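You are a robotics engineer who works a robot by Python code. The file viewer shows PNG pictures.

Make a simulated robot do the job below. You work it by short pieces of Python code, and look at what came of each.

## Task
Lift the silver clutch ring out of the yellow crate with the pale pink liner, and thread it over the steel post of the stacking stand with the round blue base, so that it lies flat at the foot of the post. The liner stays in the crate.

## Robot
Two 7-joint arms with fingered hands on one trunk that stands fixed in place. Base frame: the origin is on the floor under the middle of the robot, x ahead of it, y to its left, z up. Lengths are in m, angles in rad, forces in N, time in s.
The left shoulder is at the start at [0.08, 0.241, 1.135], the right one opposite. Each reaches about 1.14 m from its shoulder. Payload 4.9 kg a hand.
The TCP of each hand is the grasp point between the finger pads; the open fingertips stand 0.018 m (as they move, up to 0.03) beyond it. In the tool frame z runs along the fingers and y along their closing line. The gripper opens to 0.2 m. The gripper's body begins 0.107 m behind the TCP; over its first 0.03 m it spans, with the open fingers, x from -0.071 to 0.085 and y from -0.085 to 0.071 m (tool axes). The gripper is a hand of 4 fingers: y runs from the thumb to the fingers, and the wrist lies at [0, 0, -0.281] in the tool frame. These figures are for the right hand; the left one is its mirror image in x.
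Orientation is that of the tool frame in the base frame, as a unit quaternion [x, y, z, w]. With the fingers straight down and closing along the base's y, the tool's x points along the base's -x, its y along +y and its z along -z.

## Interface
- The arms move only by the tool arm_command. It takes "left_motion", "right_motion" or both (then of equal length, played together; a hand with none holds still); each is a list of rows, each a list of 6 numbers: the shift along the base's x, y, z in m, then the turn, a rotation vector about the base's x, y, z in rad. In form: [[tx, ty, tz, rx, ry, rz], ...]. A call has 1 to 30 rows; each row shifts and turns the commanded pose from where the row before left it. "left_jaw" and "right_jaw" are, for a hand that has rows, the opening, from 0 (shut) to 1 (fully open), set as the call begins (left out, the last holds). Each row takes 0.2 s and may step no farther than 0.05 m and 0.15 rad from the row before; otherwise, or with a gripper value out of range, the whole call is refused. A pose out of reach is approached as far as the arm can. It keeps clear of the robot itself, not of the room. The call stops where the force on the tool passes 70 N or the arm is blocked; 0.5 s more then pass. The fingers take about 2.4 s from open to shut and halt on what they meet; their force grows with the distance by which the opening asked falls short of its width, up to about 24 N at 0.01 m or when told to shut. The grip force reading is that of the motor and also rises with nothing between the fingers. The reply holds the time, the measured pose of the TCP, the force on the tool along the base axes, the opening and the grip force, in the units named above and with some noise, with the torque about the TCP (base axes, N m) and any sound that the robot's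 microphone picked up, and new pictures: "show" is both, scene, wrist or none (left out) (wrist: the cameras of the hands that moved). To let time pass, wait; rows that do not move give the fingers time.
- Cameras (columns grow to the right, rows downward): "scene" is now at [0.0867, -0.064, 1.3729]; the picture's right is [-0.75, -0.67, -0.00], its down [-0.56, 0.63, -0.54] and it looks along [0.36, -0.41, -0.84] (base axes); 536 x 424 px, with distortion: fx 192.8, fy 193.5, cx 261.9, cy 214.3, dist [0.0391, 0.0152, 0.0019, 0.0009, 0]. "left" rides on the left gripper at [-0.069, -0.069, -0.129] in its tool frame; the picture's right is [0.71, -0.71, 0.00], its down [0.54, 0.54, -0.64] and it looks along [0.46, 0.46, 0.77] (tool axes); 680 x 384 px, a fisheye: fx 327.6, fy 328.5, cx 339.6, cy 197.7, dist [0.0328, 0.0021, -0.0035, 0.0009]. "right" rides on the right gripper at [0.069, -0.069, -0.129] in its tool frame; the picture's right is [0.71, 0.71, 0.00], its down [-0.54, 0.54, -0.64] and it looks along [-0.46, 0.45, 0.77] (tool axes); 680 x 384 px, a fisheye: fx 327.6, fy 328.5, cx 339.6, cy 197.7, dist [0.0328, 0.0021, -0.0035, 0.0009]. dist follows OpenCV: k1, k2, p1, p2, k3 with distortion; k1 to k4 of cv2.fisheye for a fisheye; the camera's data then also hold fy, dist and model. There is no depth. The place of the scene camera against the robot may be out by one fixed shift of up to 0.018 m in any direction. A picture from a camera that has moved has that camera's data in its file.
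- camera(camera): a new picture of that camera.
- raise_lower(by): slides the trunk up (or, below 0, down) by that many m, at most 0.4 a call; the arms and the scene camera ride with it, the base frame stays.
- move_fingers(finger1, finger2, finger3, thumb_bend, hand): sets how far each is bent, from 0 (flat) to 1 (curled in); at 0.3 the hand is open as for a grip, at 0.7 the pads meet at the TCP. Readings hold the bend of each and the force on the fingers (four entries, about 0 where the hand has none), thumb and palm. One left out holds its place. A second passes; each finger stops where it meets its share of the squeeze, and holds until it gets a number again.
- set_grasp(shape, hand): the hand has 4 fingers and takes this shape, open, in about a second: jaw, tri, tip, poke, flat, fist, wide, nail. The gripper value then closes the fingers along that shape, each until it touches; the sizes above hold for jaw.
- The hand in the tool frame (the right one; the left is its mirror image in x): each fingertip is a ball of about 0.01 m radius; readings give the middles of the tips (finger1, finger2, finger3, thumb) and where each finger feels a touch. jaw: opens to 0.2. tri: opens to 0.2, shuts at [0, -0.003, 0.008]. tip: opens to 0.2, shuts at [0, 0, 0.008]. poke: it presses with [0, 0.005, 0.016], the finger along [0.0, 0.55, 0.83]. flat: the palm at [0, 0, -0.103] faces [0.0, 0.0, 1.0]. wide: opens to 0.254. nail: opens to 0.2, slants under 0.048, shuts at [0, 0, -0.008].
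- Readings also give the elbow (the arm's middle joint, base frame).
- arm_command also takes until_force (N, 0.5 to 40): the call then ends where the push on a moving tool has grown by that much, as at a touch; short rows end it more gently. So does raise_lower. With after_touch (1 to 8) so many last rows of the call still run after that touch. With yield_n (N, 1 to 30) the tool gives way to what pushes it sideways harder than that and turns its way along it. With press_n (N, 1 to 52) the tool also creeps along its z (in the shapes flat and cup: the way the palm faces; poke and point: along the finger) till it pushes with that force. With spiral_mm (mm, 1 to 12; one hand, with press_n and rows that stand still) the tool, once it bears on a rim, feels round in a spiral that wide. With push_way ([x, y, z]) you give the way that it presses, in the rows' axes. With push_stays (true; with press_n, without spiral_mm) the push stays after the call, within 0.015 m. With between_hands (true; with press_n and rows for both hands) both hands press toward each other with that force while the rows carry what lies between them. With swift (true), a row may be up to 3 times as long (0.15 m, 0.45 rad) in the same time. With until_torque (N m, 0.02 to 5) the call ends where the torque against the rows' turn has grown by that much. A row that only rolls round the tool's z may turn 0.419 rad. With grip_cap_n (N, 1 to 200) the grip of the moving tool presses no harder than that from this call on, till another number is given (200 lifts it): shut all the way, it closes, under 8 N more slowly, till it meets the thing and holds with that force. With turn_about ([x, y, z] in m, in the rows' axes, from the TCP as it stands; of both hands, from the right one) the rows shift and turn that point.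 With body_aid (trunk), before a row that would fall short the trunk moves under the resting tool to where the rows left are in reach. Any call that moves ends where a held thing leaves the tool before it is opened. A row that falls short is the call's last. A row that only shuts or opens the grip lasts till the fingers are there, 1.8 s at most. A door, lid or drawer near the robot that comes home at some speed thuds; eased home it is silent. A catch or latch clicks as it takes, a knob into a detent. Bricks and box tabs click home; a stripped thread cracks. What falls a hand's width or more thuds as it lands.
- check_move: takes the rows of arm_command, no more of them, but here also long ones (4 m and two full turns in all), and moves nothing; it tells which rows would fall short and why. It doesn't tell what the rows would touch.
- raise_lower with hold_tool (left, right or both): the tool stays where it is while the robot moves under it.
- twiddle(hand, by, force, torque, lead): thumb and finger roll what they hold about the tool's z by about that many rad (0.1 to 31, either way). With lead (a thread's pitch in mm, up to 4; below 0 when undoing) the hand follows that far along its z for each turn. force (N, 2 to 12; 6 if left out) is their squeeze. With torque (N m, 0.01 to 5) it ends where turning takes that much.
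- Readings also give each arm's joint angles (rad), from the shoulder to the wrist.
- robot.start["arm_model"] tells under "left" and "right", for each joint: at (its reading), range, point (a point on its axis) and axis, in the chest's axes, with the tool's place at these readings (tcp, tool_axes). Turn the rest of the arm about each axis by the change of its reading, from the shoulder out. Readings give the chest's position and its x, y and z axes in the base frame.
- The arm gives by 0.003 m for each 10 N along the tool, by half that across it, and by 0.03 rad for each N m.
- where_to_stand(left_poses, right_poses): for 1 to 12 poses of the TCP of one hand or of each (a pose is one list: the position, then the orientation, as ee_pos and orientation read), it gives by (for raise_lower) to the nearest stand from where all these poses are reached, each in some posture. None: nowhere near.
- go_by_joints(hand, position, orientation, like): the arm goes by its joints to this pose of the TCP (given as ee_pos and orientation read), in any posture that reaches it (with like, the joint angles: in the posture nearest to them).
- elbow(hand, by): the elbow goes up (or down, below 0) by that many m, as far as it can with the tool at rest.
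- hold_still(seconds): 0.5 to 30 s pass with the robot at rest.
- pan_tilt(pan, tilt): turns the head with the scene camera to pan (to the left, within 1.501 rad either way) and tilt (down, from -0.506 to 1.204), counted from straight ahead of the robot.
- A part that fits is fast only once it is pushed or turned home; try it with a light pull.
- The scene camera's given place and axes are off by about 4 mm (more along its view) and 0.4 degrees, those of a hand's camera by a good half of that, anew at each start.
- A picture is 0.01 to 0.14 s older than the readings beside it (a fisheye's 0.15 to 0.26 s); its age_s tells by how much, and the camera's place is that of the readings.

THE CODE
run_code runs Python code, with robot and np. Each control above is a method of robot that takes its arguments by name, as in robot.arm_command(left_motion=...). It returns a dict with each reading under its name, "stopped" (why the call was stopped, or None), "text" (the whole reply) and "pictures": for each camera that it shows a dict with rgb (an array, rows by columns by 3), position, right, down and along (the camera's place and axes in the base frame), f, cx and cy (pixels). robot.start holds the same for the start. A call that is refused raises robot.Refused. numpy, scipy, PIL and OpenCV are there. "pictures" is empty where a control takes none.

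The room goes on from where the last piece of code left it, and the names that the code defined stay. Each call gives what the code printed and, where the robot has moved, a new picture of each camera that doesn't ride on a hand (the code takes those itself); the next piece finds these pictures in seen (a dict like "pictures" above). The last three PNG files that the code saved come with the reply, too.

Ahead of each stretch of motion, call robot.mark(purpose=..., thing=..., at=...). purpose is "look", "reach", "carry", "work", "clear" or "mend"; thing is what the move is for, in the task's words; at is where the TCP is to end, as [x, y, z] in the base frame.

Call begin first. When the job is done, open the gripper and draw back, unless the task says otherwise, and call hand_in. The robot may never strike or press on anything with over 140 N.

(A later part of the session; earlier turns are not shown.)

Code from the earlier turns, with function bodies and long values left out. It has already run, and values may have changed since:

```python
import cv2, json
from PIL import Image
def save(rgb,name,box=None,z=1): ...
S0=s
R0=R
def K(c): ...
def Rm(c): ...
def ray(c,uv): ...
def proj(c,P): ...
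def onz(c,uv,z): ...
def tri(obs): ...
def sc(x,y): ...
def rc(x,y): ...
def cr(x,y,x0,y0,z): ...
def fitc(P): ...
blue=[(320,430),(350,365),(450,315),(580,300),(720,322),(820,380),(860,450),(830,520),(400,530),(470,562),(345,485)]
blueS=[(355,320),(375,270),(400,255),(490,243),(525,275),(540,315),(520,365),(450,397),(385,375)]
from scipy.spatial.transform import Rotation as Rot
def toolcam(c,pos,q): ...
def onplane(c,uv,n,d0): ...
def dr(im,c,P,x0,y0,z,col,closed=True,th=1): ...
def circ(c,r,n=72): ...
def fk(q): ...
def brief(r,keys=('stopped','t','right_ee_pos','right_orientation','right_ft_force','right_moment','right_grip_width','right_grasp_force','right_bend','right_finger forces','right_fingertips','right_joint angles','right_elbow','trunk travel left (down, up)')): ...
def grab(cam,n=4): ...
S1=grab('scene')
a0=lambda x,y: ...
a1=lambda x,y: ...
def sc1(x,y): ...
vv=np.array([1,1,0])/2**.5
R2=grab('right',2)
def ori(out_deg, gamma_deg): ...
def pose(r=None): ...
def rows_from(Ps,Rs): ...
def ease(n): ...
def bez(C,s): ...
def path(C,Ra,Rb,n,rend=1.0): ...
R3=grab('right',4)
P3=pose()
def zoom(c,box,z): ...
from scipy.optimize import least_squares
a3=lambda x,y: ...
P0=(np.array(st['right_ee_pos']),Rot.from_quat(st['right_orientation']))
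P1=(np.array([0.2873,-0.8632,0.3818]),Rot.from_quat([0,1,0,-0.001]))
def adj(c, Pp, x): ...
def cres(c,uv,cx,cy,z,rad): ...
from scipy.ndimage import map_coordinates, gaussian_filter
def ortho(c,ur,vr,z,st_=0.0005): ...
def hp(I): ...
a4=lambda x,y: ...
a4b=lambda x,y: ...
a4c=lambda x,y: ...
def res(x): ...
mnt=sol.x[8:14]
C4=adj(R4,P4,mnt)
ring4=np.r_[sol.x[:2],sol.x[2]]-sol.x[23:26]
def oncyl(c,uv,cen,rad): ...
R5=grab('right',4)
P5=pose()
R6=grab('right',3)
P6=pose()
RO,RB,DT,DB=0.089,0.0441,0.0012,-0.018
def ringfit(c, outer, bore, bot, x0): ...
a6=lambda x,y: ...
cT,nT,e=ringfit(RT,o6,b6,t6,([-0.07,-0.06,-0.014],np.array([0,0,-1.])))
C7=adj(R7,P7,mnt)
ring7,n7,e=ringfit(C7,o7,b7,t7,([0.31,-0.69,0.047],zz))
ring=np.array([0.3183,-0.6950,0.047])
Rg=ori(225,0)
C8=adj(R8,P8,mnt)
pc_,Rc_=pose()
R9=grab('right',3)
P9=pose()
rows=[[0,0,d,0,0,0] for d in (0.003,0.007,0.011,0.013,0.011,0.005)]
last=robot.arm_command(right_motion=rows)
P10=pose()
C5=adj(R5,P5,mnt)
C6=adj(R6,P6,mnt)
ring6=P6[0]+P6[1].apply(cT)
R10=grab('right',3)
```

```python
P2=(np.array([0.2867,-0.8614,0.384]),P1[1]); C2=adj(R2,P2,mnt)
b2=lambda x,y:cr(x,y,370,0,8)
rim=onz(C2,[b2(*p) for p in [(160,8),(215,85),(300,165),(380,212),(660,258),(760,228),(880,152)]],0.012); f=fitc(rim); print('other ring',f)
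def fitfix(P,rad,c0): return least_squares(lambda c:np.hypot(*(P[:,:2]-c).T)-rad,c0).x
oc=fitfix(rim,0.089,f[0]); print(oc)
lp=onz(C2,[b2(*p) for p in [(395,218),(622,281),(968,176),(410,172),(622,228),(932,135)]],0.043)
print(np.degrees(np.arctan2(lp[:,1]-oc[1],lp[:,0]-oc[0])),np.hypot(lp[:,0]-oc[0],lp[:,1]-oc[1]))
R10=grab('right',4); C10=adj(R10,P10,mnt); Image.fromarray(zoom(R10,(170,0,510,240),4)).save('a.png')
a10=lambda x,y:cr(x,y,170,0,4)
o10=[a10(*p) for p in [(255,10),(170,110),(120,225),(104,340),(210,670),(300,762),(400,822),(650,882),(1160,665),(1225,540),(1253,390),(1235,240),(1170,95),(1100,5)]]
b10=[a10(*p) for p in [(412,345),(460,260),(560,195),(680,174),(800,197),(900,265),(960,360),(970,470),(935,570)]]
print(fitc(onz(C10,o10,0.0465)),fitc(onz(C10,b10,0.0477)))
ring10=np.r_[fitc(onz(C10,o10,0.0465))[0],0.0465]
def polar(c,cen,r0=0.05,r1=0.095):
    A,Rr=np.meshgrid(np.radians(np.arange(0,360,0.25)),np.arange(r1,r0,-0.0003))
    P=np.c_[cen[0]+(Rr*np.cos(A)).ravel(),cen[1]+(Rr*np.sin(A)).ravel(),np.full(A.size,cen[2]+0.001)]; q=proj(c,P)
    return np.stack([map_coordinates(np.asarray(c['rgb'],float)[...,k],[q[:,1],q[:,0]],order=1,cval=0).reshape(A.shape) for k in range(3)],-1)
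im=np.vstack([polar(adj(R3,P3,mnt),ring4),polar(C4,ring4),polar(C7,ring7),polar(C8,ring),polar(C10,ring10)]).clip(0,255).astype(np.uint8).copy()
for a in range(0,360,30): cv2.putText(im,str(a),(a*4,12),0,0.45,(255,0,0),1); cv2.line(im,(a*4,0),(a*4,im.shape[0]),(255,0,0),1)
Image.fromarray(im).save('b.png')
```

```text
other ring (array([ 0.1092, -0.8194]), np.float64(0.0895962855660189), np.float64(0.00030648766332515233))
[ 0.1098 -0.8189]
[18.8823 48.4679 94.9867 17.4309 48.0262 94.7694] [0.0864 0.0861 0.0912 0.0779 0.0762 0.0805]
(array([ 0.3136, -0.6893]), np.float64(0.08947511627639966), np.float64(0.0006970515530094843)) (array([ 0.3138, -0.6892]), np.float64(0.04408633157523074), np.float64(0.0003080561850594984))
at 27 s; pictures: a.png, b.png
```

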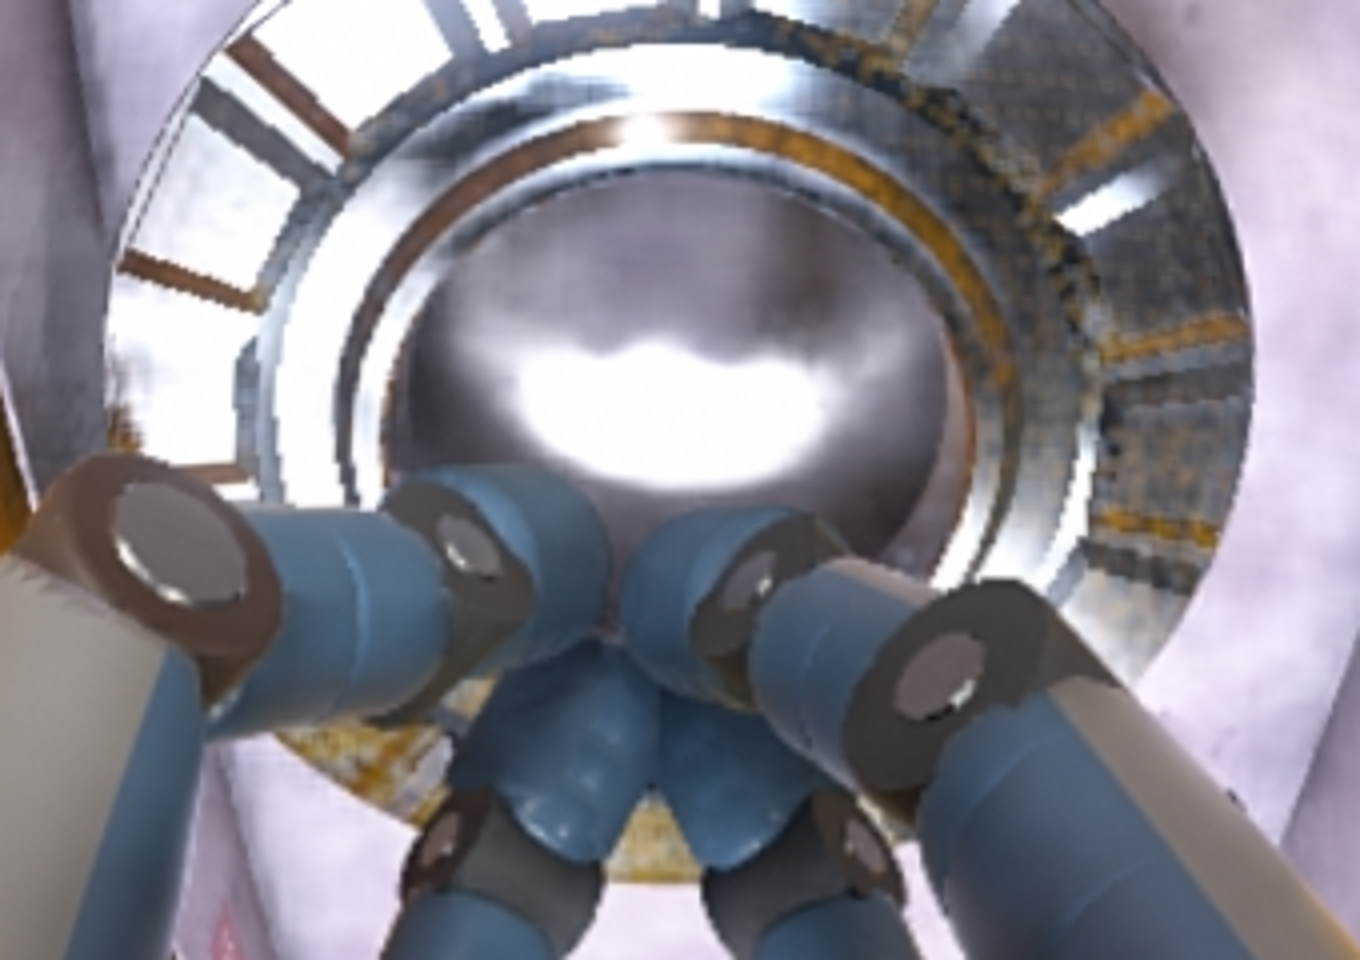

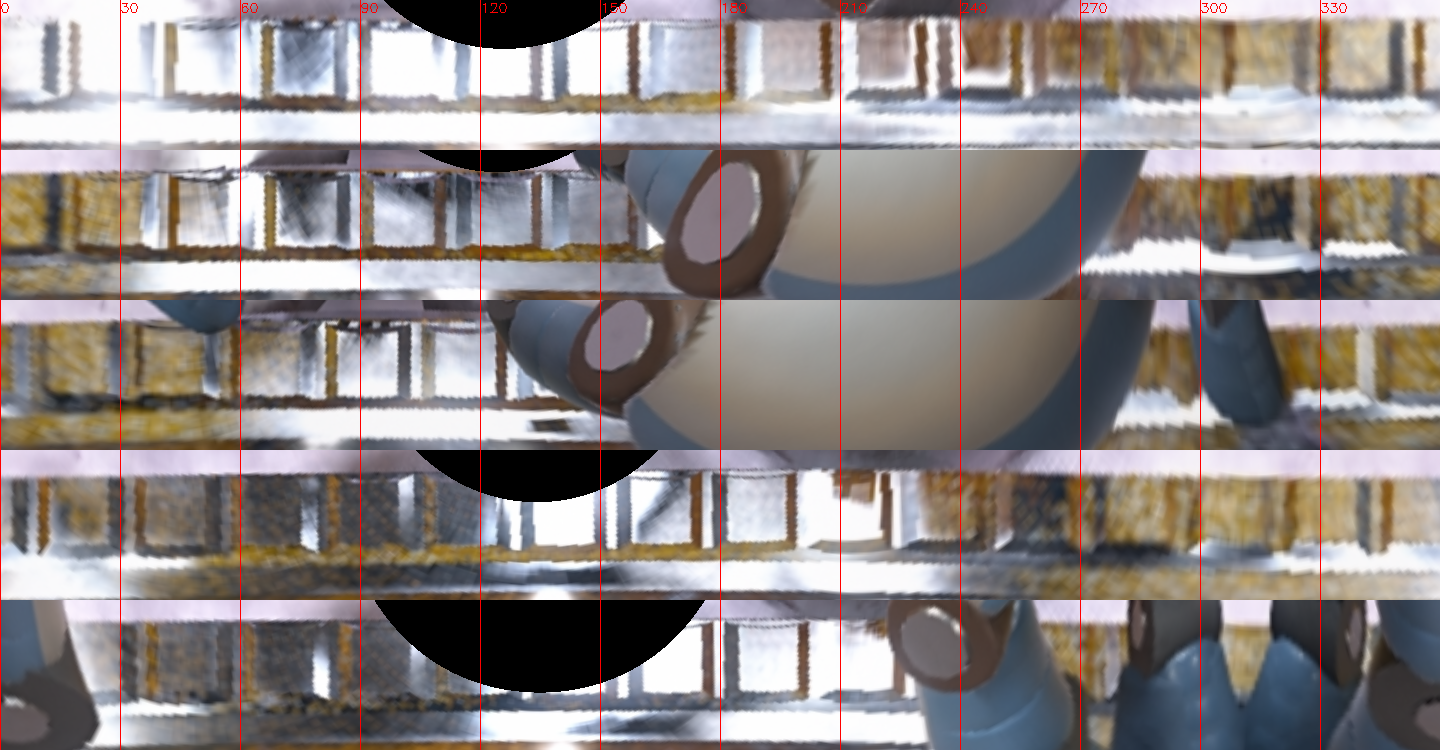

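```python
RT=toolcam(adj(R9,P9,mnt),P9[0],P9[1].as_quat())
def lean(name,RT,distal,mid,tip,n,d0):
    J=onplane(RT,[rc(*distal),rc(*mid)],n,d0); k=0 if n[1] else 1
    a=np.array([[abs(tip[k]),tip[2]],[abs(J[0,k]),J[0,2]],[abs(J[1,k]),J[1,2]]])
    print(name,a.round(4).tolist(),'len',np.linalg.norm(np.diff(a,axis=0),axis=1).round(4),'lean out',np.degrees(np.arctan2(a[:-1,0]-a[1:,0],a[:-1,1]-a[1:,1])).round(1))
for off in (0.011,0.013):
    lean('thumb open',RT,(292,68),(243,190),(0,-0.1097,0.0081),[1,0,0],off)
    lean('f1 open',RT,(1037,68),(1088,187),(0.1093,0,0.008),[0,1,0],-off)
    lean('thumb grip',RT,(317,81),(222,184),(0,-0.0992,0.0089),[1,0,0],off)
    lean('f1 grip',RT,(1026,76),(1107,183),(0.0985,0,0.0081),[0,1,0],-off)
    lean('thumb grip1',RT,(228,45),(157,175),(0,-0.1284,-0.0033),[1,0,0],off)
Image.fromarray(zoom(R9,(90,0,250,140),8)).save('a.png');Image.fromarray(zoom(R9,(180,200,500,320),4)).save('b.png')
```

```text
thumb open [[0.1097, 0.0081], [0.1028, -0.0236], [0.0891, -0.0587]] len [0.0325 0.0376] lean out [12.3 21.3]
f1 open [[0.1093, 0.008], [0.1009, -0.0239], [0.0885, -0.0591]] len [0.033  0.0373] lean out [14.7 19.4]
thumb grip [[0.0992, 0.0089], [0.0979, -0.0218], [0.0917, -0.0604]] len [0.0307 0.039 ] lean out [2.4 9.1]
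f1 grip [[0.0985, 0.0081], [0.0984, -0.0238], [0.0906, -0.0609]] len [0.0319 0.0379] lean out [ 0.1 11.8]
thumb grip1 [[0.1284, -0.0033], [0.113, -0.0308], [0.0984, -0.0667]] len [0.0315 0.0387] lean out [29.2 22.2]
thumb open [[0.1097, 0.0081], [0.1015, -0.0274], [0.0884, -0.0612]] len [0.0364 0.0363] lean out [13.  21.3]
f1 open [[0.1093, 0.008], [0.0998, -0.0278], [0.0878, -0.0617]] len [0.0371 0.036 ] lean out [14.9 19.4]
thumb grip [[0.0992, 0.0089], [0.0968, -0.0256], [0.0909, -0.0628]] len [0.0346 0.0377] lean out [3.9 9.1]
f1 grip [[0.0985, 0.0081], [0.0974, -0.0276], [0.0899, -0.0634]] len [0.0358 0.0366] lean out [ 1.8 11.8]
thumb grip1 [[0.1284, -0.0033], [0.1114, -0.0343], [0.0973, -0.0689]] len [0.0354 0.0374] lean out [28.7 22.2]
at 27 s; pictures: a.png, b.png
```

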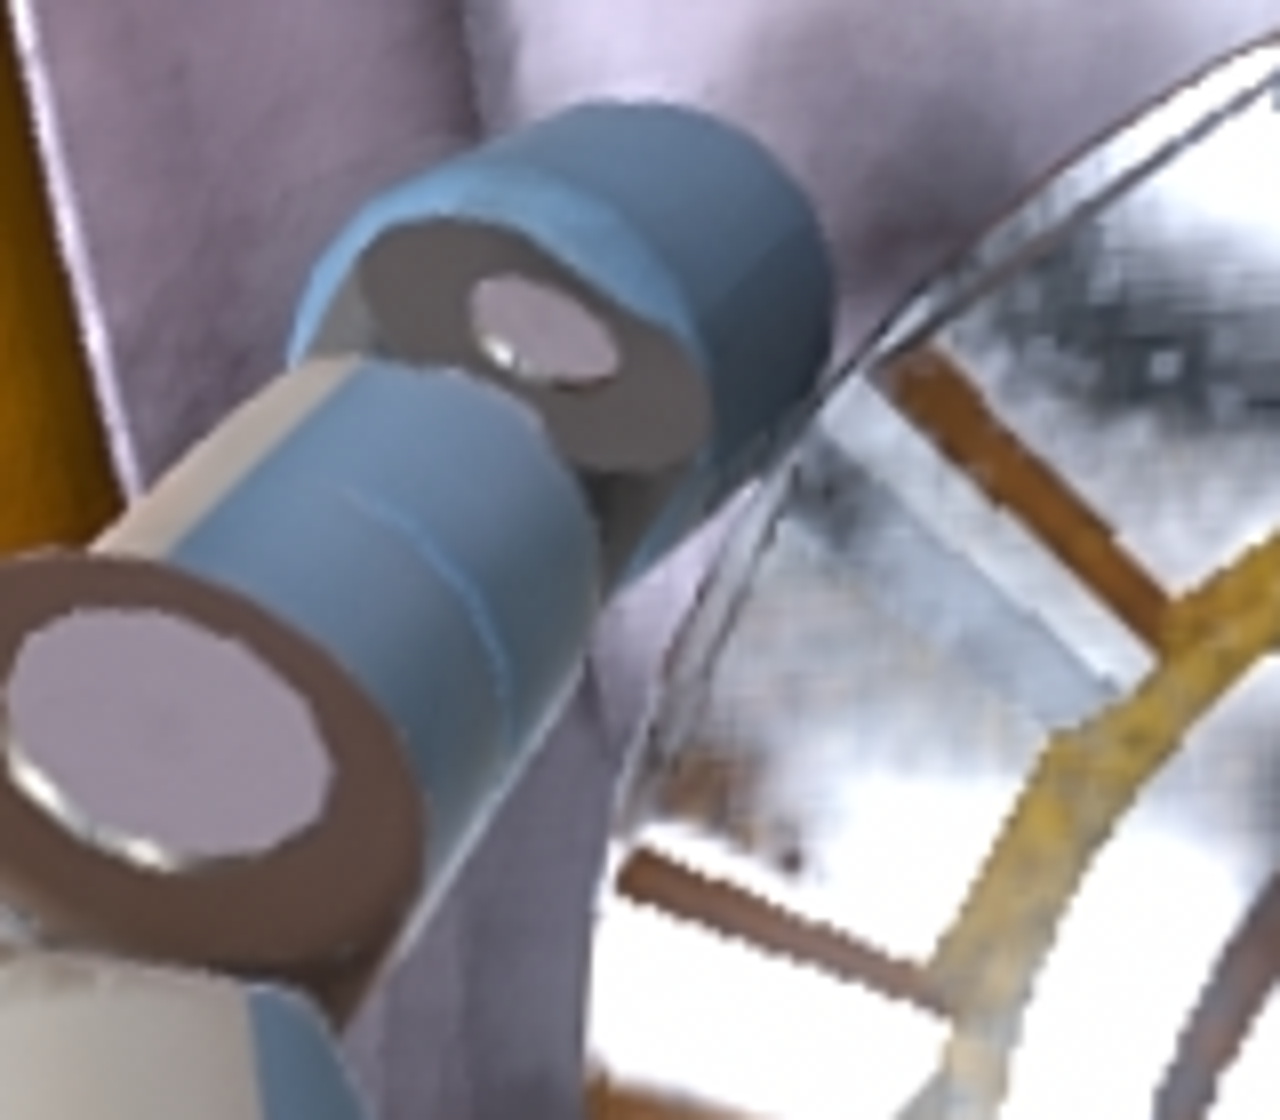

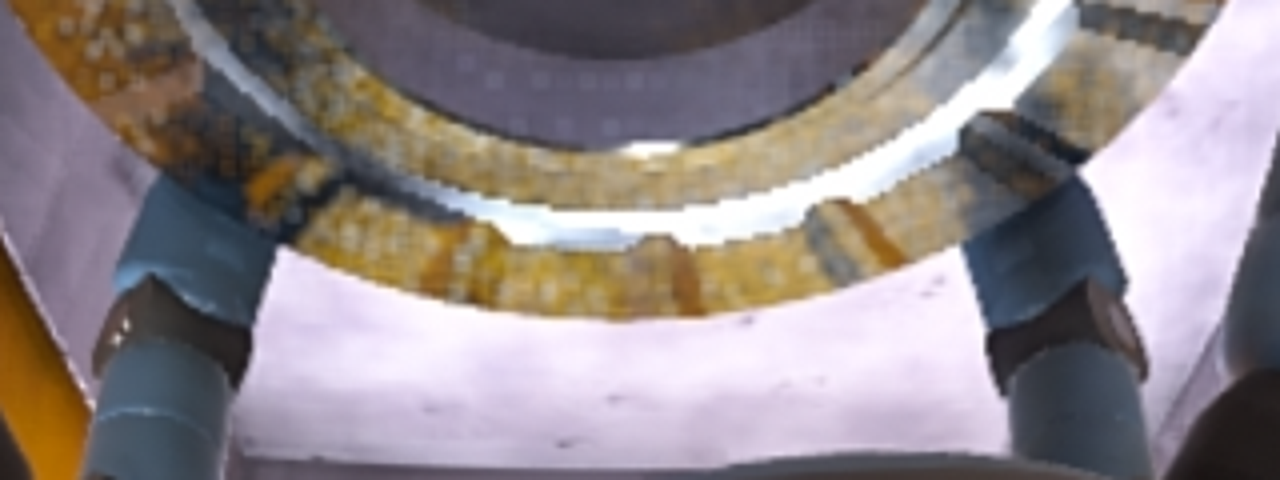

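```python
ring=np.array([0.3137,-0.6892,0.0465])
Rg=ori(229.5,0); pc_,Rc_=pose()
robot.mark(purpose='mend',thing='silver clutch ring',at=[float(ring[0]),float(ring[1]),0.028])
rows,Ps,Rs=path([pc_,[ring[0],ring[1],0.078]],Rc_,Rg,12)
print(robot.check_move(right_motion=rows+[[0,0,-0.052,0,0,0]])['text'])
last=robot.arm_command(right_motion=rows,right_jaw=1.0); brief(last)
R11=grab('right',3); P11=pose(); C11=adj(R11,P11,mnt)
im=zoom(R11,(0,0,680,384),2)
dr(im,C11,circ(ring,RO),0,0,2,(255,0,0)); dr(im,C11,circ(ring+[0,0,DT],RB),0,0,2,(0,255,0))
Image.fromarray(im).save('r.png')
```

```text
max step 0.002413444362808215 0.008687229330856744
every row is in reach
right fingertips at the last pose, as now bent (base frame): [[0.311, -0.68, 0.015], [0.325, -0.689, 0.014], [0.313, -0.7, 0.015], [0.296, -0.691, 0.017]]
stopped None
t 29.2
right_ee_pos [0.3129, -0.6887, 0.0788]
right_orientation [0.679, 0.735, -0.001, -0.002]
right_ft_force [0.2, -0.4, 0.8]
right_moment [0.03, -0.01, 0.02]
right_grip_width 0.1985
right_grasp_force 0.0
right_bend [0.3, 0.3, 0.3, 0.3]
right_finger forces [0.1, 0.0, 0.0, 0.0, 0.0, 0.0]
right_fingertips [[0.1107, 0.0002, 0.0085], [0.0004, 0.1096, 0.0081], [-0.1103, 0.0001, 0.0083], [0.0002, -0.1094, 0.0078]]
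right_joint angles [1.319, 0.232, -0.332, 0.951, 0.08, -1.173, -1.105]
right_elbow [0.1268, -0.373, 0.5598]
trunk travel left (down, up) [-0.003, 0.837]
* right joints allow a turn about the tool's z of [4.189, -1.92]
at 29 s; pictures: scene, r.png
```

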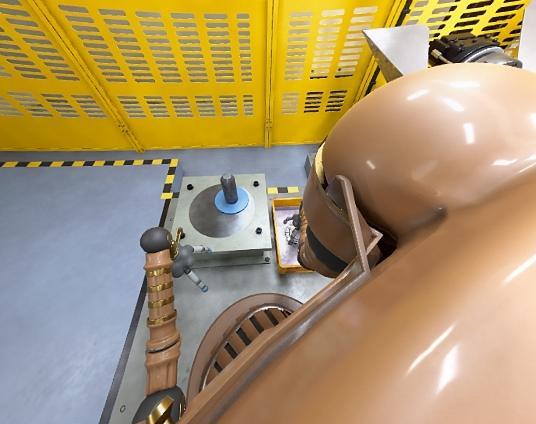

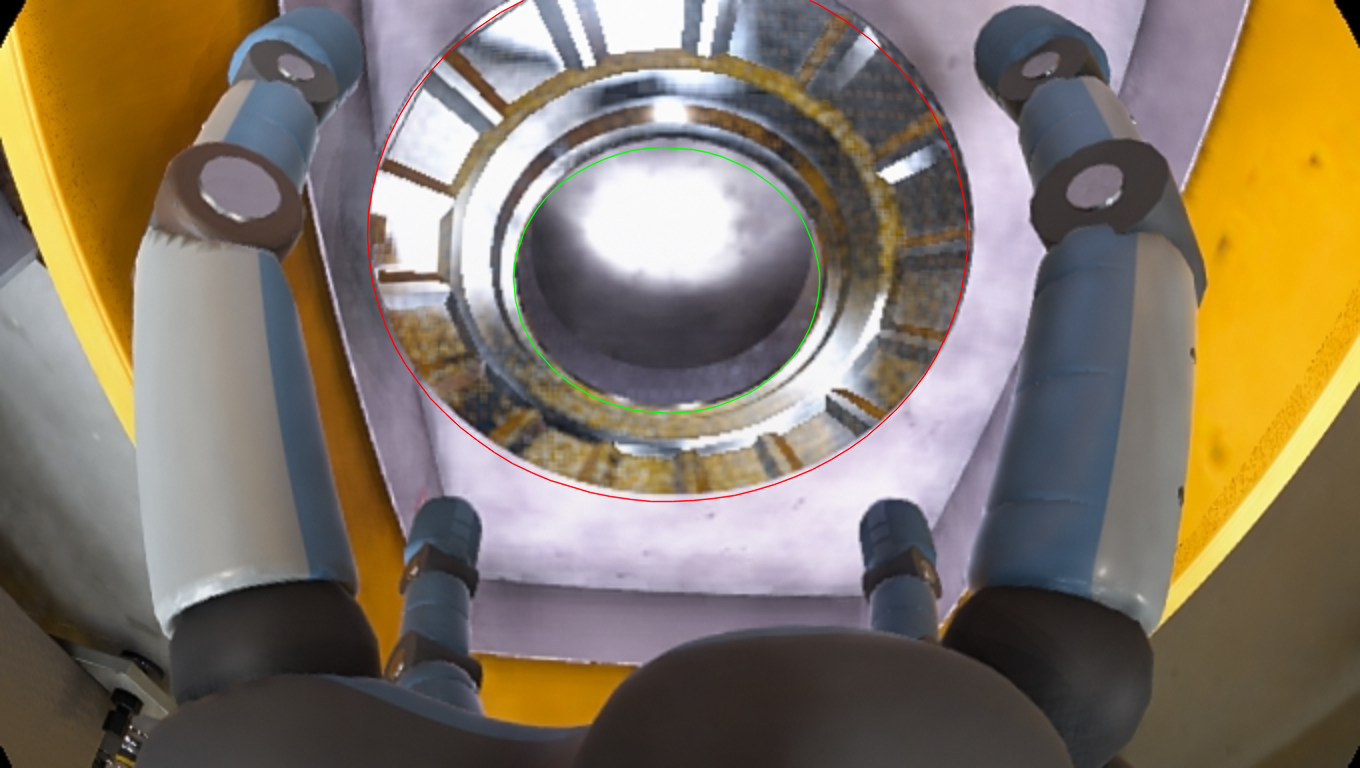

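```python
o11=[rc(*p) for p in [(520,2),(440,60),(385,150),(369,240),(385,325),(440,405),(520,463),(600,488),(680,494),(770,481),(860,440),(930,370),(968,280),(968,180),(930,90),(850,15)]]
f=fitc(onz(C11,o11,0.0465)); print(f); ring=np.r_[f[0],0.0465]
pc_,Rc_=pose(); tgt=np.array([ring[0],ring[1],0.029])
robot.mark(purpose='reach',thing='silver clutch ring',at=list(map(float,tgt)))
rows,Ps,Rs=path([pc_,[tgt[0],tgt[1],0.065],tgt],Rc_,Rg,10)
last=robot.arm_command(right_motion=rows,until_force=6); brief(last,('stopped','right_ee_pos','right_ft_force','right_finger forces'))
if last['stopped'] is None and max(last['right_finger forces'])<3:
    last=robot.arm_command(right_motion=[[0,0,0,0,0,0]],right_jaw=0.0); brief(last)
R12=grab('right',3); P12=pose(); save(R12['rgb'],'r.png',None,2)
```

```text
(array([ 0.313, -0.687]), np.float64(0.08885395750402383), np.float64(0.0009199811621290234))
max step 0.007450655882373962 0.0006137720423042522
stopped None
right_ee_pos [0.3138, -0.6883, 0.027]
right_ft_force [-0.6, -0.2, -0.5]
right_finger forces [0.1, 0.0, 0.1, 0.0, 0.0, 0.0]
* right joints allow a turn about the tool's z of [4.189, -1.92]
stopped None
t 33.2
right_ee_pos [0.3138, -0.6884, 0.027]
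right_orientation [0.679, 0.734, -0.001, 0.002]
right_ft_force [0.1, 0.1, -0.9]
right_moment [0.02, -0.01, -0.01]
right_grip_width 0.1743
right_grasp_force 13.2
right_bend [0.34, 0.38, 0.36, 0.34]
right_finger forces [0.2, 1.8, 0.3, 0.1, 1.4, 0.1]
right_fingertips [[0.0991, 0.0001, 0.0084], [0.0002, 0.089, 0.0092], [-0.0943, 0.0003, 0.0077], [0.0005, -0.1048, 0.0081]]
right_joint angles [1.258, 0.33, -0.328, 0.661, 0.126, -0.97, -1.094]
right_elbow [0.1472, -0.4113, 0.5733]
trunk travel left (down, up) [-0.003, 0.837]
* left_mean force [0.0, -0.12, 0.07]
* right_mean force [-0.19, 0.21, 0.04]
* right_touch [None, [0.0023, 0.0869, -0.0109], None, [-0.0014, -0.0919, -0.0242]]
* right joints allow a turn about the tool's z of [4.189, -1.92]
at 33 s; pictures: scene, r.png
```

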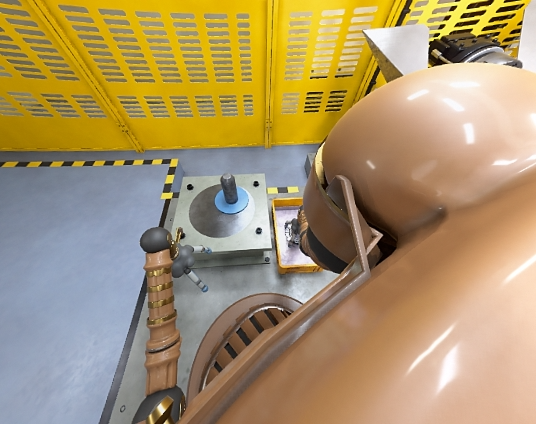

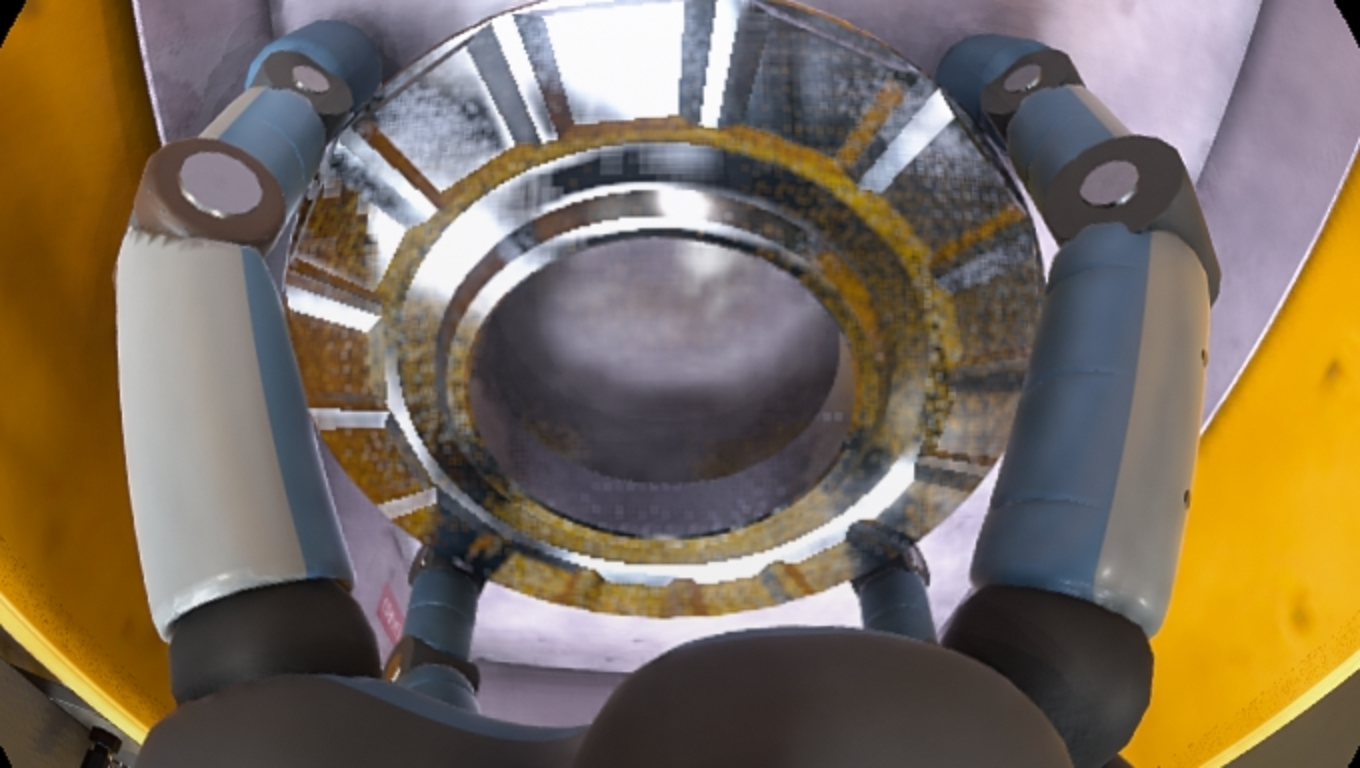

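```python
last=robot.hold_still(seconds=0.5); brief(last)
R12=grab('right',3); P12=pose(); save(R12['rgb'],'r.png',None,2)
```

```text
stopped None
t 33.7
right_ee_pos [0.3131, -0.6861, 0.0257]
right_orientation [0.681, 0.733, 0.002, 0.0]
right_ft_force [-3.1, -2.0, 0.7]
right_moment [0.35, -0.11, -0.21]
right_grip_width 0.1646
right_grasp_force 24.3
right_bend [0.35, 0.4, 0.4, 0.36]
right_finger forces [22.6, 30.9, 26.2, 0.1, 35.1, 0.0]
right_fingertips [[0.0963, -0.0001, 0.0071], [0.0003, 0.0847, 0.0075], [-0.0866, 0.0014, 0.0071], [0.0005, -0.0966, 0.008]]
right_joint angles [1.257, 0.337, -0.325, 0.651, 0.133, -0.97, -1.098]
right_elbow [0.1497, -0.4118, 0.576]
trunk travel left (down, up) [-0.003, 0.837]
* left_mean force [-0.38, -0.62, -0.07]
* right_mean force [-2.1, -0.57, 0.14]
* right_touch [[0.0902, -0.0002, 0.0081], [0.0008, 0.0882, -0.0138], [-0.089, 0.0014, -0.0239], [-0.0008, -0.0907, -0.0239]]
at 34 s; pictures: scene, r.png
```

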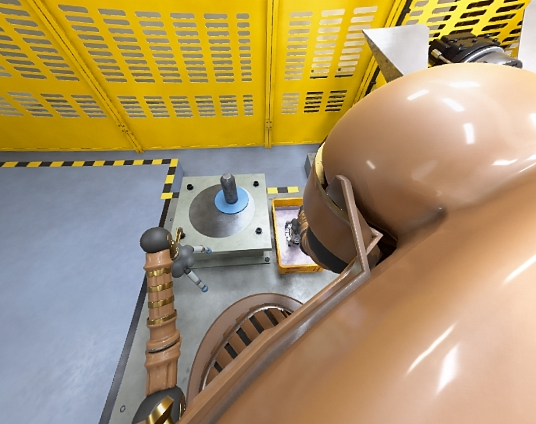

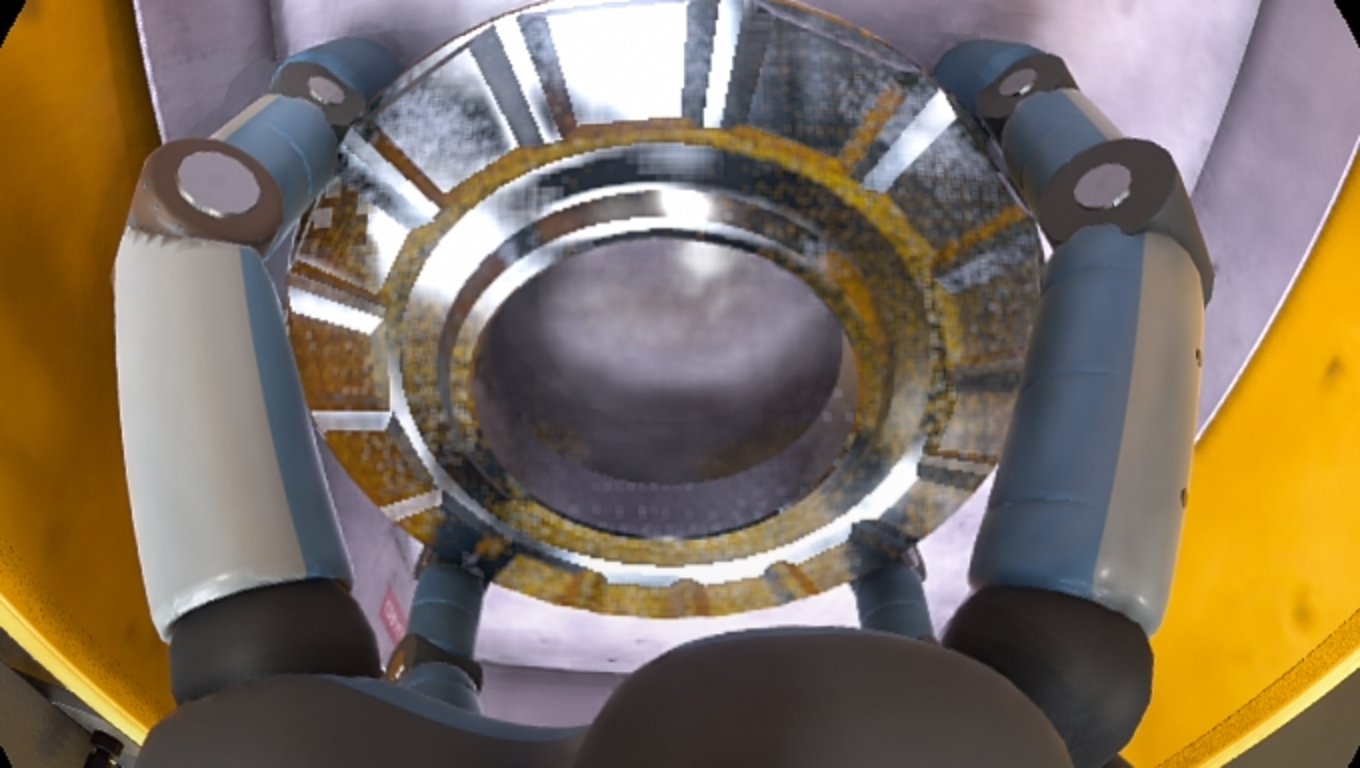

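```python
robot.mark(purpose='carry',thing='silver clutch ring',at=[0.729,-0.49,0.51])
rows=[[0,0,d,0,0,0] for d in (0.002,0.003,0.004,0.004,0.004,0.003)]+[[0,0,0,0,0,0]]*3
last=robot.arm_command(right_motion=rows); brief(last)
R13=grab('right',3); P13=pose(); save(R13['rgb'],'r.png',None,2)
```

```text
stopped None
t 36.5
right_ee_pos [0.314, -0.6873, 0.0476]
right_orientation [0.68, 0.733, -0.002, 0.003]
right_ft_force [-0.2, -0.2, -18.7]
right_moment [-0.01, -0.02, 0.01]
right_grip_width 0.1634
right_grasp_force 23.7
right_bend [0.35, 0.4, 0.4, 0.36]
right_finger forces [23.8, 33.7, 25.7, 0.0, 33.4, 0.1]
right_fingertips [[0.0964, 0.001, 0.0081], [0.0006, 0.0847, 0.0073], [-0.0866, 0.0014, 0.0071], [0.0005, -0.0966, 0.008]]
right_joint angles [1.288, 0.274, -0.321, 0.812, 0.098, -1.063, -1.101]
right_elbow [0.1368, -0.3915, 0.5638]
trunk travel left (down, up) [-0.003, 0.837]
* left_mean force [0.11, 0.05, 0.24]
* right_mean force [-0.13, 0.25, -19.56]
* right_touch [[0.0903, 0.0002, 0.0073], [0.0006, 0.0886, -0.0142], [-0.089, 0.0018, -0.0241], [-0.0003, -0.0911, -0.0222]]
* right joints allow a turn about the tool's z of [4.189, -1.92]
at 36 s; pictures: scene, r.png
```

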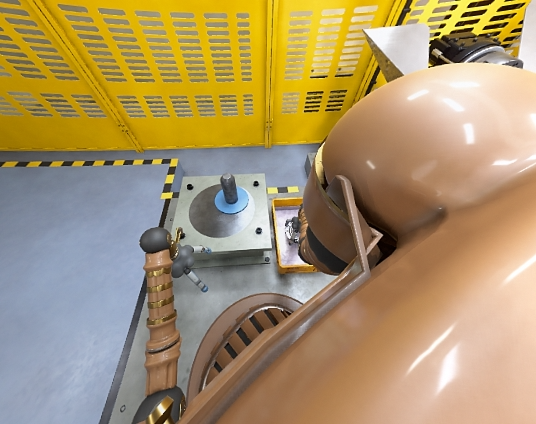

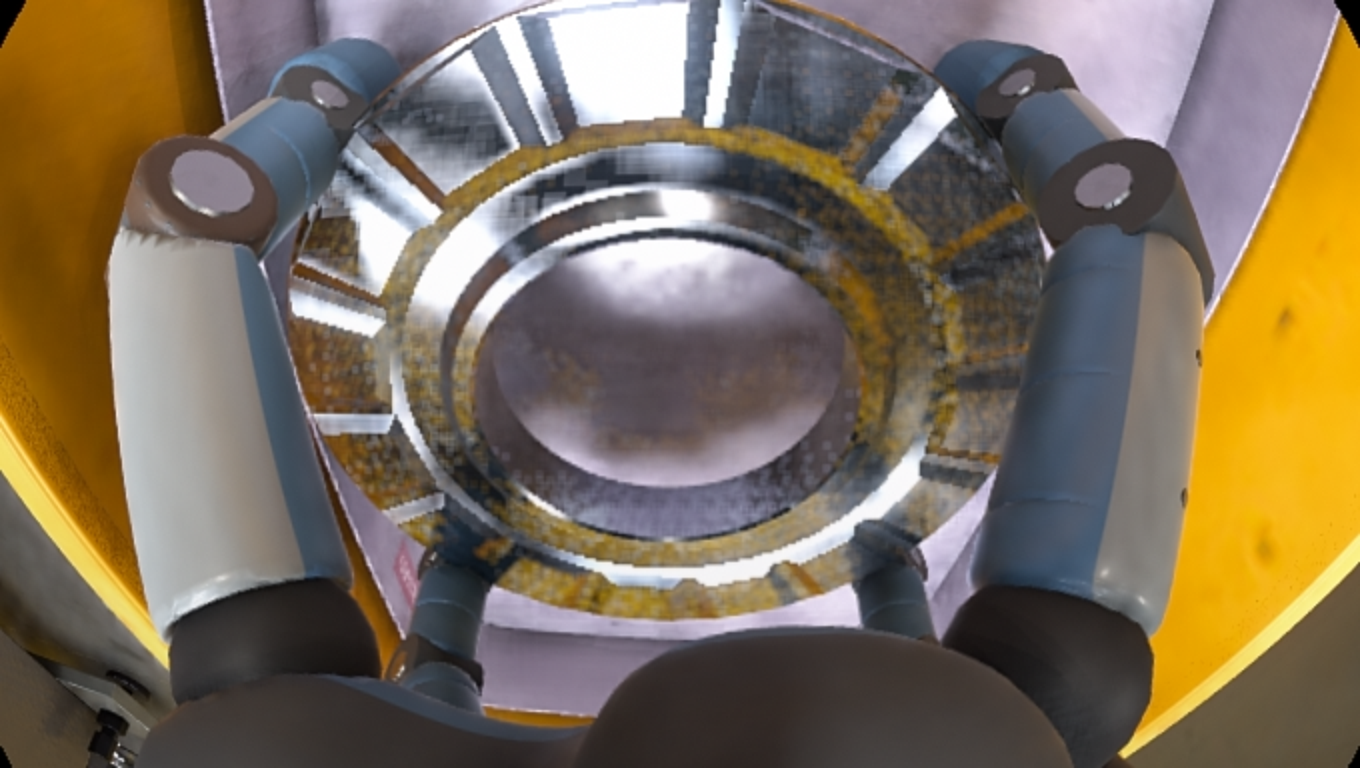

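```python
C0=adj(R0,P0,mnt)
for z in (0.245,0.25,0.255):
    print(z,fitc(onz(C0,[cr(*p,220,230,6) for p in blue],z))[:2],fitc(onz(S0,[sc(*p) for p in blueS],z))[:2],fitc(onz(S1,[sc1(*p) for p in [(329,365),(345,322),(372,298),(470,279),(510,302),(532,350),(515,405),(470,434),(420,442),(360,420)]],z))[:2])
RT=toolcam(adj(R13,P13,mnt),P13[0],P13[1].as_quat())
o13=[rc(*p) for p in [(440,48),(500,15),(380,100),(790,3),(870,40),(930,82),(990,160),(1030,225),(320,440),(380,512),(520,592),(600,612),(680,619),(780,607),(940,535),(995,465)]]
b13=[rc(*p) for p in [(473,390),(490,325),(560,262),(660,238),(760,253),(830,310),(860,385),(845,455),(780,515),(670,540),(570,522),(495,462)]]
t13=[rc(*p) for p in [(495,385),(530,440),(600,476),(670,487),(750,472),(815,428)]]
cT,nT,e=ringfit(RT,o13,b13,t13,([0,0,-0.02],np.array([0,0,-1.]))); print('ring in tool',cT,nT,e)
post=np.array([0.729,-0.490,0.455])
pc_,Rc_=pose(); Rg=ori(229.5,0)
Pe=np.array([post[0],post[1],0.505])-Rg.apply([cT[0],cT[1],0])
Cc=[pc_,pc_+[0,0,0.25],[0.33,-0.68,0.50],[0.56,-0.57,0.56],Pe+[-0.03,-0.014,0.035],Pe]
sd=np.linspace(0,1,400); Q=np.array([bez(Cc,s_) for s_ in sd]); Ls=np.r_[0,np.cumsum(np.linalg.norm(np.diff(Q,axis=0),axis=1))]
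ss=ease(30); Ps=[np.array([np.interp(s_*Ls[-1],Ls,Q[:,k]) for k in range(3)]) for s_ in ss]
rv=(Rg*Rc_.inv()).as_rotvec(); Rs=[Rot.from_rotvec(rv*s_)*Rc_ for s_ in ss]
rows=rows_from(Ps,Rs); print(Ls[-1],np.linalg.norm(np.array(rows)[:,:3],axis=1).max())
for P in Ps: print(P,'v',(P@vv).round(3),'to post',np.hypot(*(P-post)[:2]).round(3))
print(robot.check_move(right_motion=rows)['text'])
print(robot.check_move(right_motion=[list(np.r_[Ps[15]-Ps[0],0,0,0]),list(np.r_[Ps[-1]-Ps[15],0,0,0]),[0,0,-0.16,0,0,0]])['text'])
```

```text
0.245 (array([ 0.7309, -0.4839]), np.float64(0.10668705822335066)) (array([ 0.7304, -0.4946]), np.float64(0.10876660294729043)) (array([ 0.7288, -0.4955]), np.float64(0.10855652877755197))
0.25 (array([ 0.7247, -0.4892]), np.float64(0.1054110336909361)) (array([ 0.7276, -0.4927]), np.float64(0.1082844387352741)) (array([ 0.7256, -0.4933]), np.float64(0.10800170649001996))
0.255 (array([ 0.7186, -0.4945]), np.float64(0.10413500915851989)) (array([ 0.7247, -0.4908]), np.float64(0.10780227452324553)) (array([ 0.7223, -0.4911]), np.float64(0.10744688420249354))
ring in tool [-0.0018  0.0011 -0.0194] [-0.0105 -0.0042 -0.9999] 1.8341644372358203
0.7912546940743966 0.036200373402494636
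[ 0.314  -0.6873  0.0476] v -0.264 to post 0.46
[ 0.314  -0.6873  0.0561] v -0.264 to post 0.46
[ 0.3141 -0.6873  0.0683] v -0.264 to post 0.459
[ 0.3142 -0.6872  0.084 ] v -0.264 to post 0.459
[ 0.3145 -0.6871  0.1028] v -0.263 to post 0.459
[ 0.3151 -0.6868  0.1245] v -0.263 to post 0.458
[ 0.3162 -0.6863  0.1488] v -0.262 to post 0.457
[ 0.318  -0.6854  0.1755] v -0.26 to post 0.455
[ 0.3208 -0.6841  0.2042] v -0.257 to post 0.452
[ 0.325  -0.6821  0.2345] v -0.252 to post 0.447
[ 0.3311 -0.6792  0.266 ] v -0.246 to post 0.441
[ 0.3394 -0.6753  0.2983] v -0.238 to post 0.431
[ 0.3504 -0.67    0.3307] v -0.226 to post 0.419
[ 0.3645 -0.6632  0.3625] v -0.211 to post 0.404
[ 0.382  -0.6549  0.3928] v -0.193 to post 0.384
[ 0.4026 -0.645   0.4208] v -0.171 to post 0.361
[ 0.4261 -0.6337  0.4459] v -0.147 to post 0.335
[ 0.4519 -0.6213  0.4677] v -0.12 to post 0.307
[ 0.4793 -0.6082  0.4859] v -0.091 to post 0.276
[ 0.5076 -0.5946  0.5005] v -0.062 to post 0.245
[ 0.536  -0.5809  0.5119] v -0.032 to post 0.213
[ 0.5641 -0.5673  0.5202] v -0.002 to post 0.182
[ 0.5913 -0.5542  0.5257] v 0.026 to post 0.152
[ 0.6171 -0.5417  0.5287] v 0.053 to post 0.123
[ 0.6411 -0.5301  0.5295] v 0.079 to post 0.097
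[ 0.663  -0.5195  0.5284] v 0.101 to post 0.072
[ 0.6824 -0.5101  0.5257] v 0.122 to post 0.051
[ 0.6989 -0.5021  0.5215] v 0.139 to post 0.032
[ 0.7122 -0.4957  0.5162] v 0.153 to post 0.018
[ 0.7219 -0.4911  0.5104] v 0.163 to post 0.007
[ 0.7278 -0.4883  0.505 ] v 0.169 to post 0.002
every row is in reach
right fingertips at the last pose, as now bent (base frame): [[0.721, -0.393, 0.497], [0.812, -0.481, 0.498], [0.736, -0.574, 0.497], [0.631, -0.496, 0.496]]
every row is in reach
right fingertips at the last pose, as now bent (base frame): [[0.721, -0.393, 0.336], [0.813, -0.481, 0.338], [0.736, -0.574, 0.338], [0.631, -0.496, 0.336]]
at 36 s; pictures: scene
```

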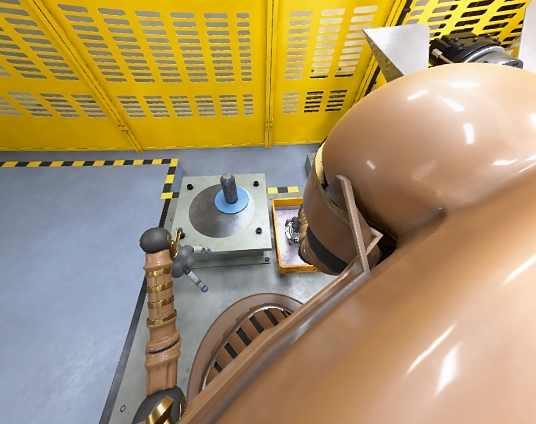

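```python
robot.mark(purpose='carry',thing='silver clutch ring',at=list(map(float,Pe)))
last=robot.arm_command(right_motion=rows); brief(last)
R14=grab('right',4); S14=grab('scene',4); P14=pose(); C14=adj(R14,P14,mnt)
save(R14['rgb'],'r.png',None,2); save(S14['rgb'],'a.png',(160,120,350,290),6)
```

```text
stopped None
t 44.9
right_ee_pos [0.7276, -0.4887, 0.5024]
right_orientation [0.679, 0.735, 0.003, 0.002]
right_ft_force [-0.4, 1.1, -19.7]
right_moment [-0.09, -0.03, -0.03]
right_grip_width 0.1626
right_grasp_force 23.7
right_bend [0.35, 0.4, 0.4, 0.36]
right_finger forces [23.0, 32.6, 25.6, 0.0, 32.8, 0.0]
right_fingertips [[0.0961, 0.0008, 0.0085], [0.0006, 0.0847, 0.0073], [-0.0846, 0.0008, 0.0071], [0.0005, -0.0966, 0.008]]
right_joint angles [1.031, 1.021, -1.304, 1.393, 0.972, -1.688, 0.166]
right_elbow [0.3125, -0.5534, 0.7599]
trunk travel left (down, up) [-0.003, 0.837]
* right_touch [[0.0895, -0.0002, 0.0078], [0.0021, 0.0887, -0.0134], [-0.089, 0.0019, -0.0228], [-0.0011, -0.09, -0.0225]]
* right joints allow a turn about the tool's z of [4.014, -3.316]
at 45 s; pictures: scene, r.png, a.png
```

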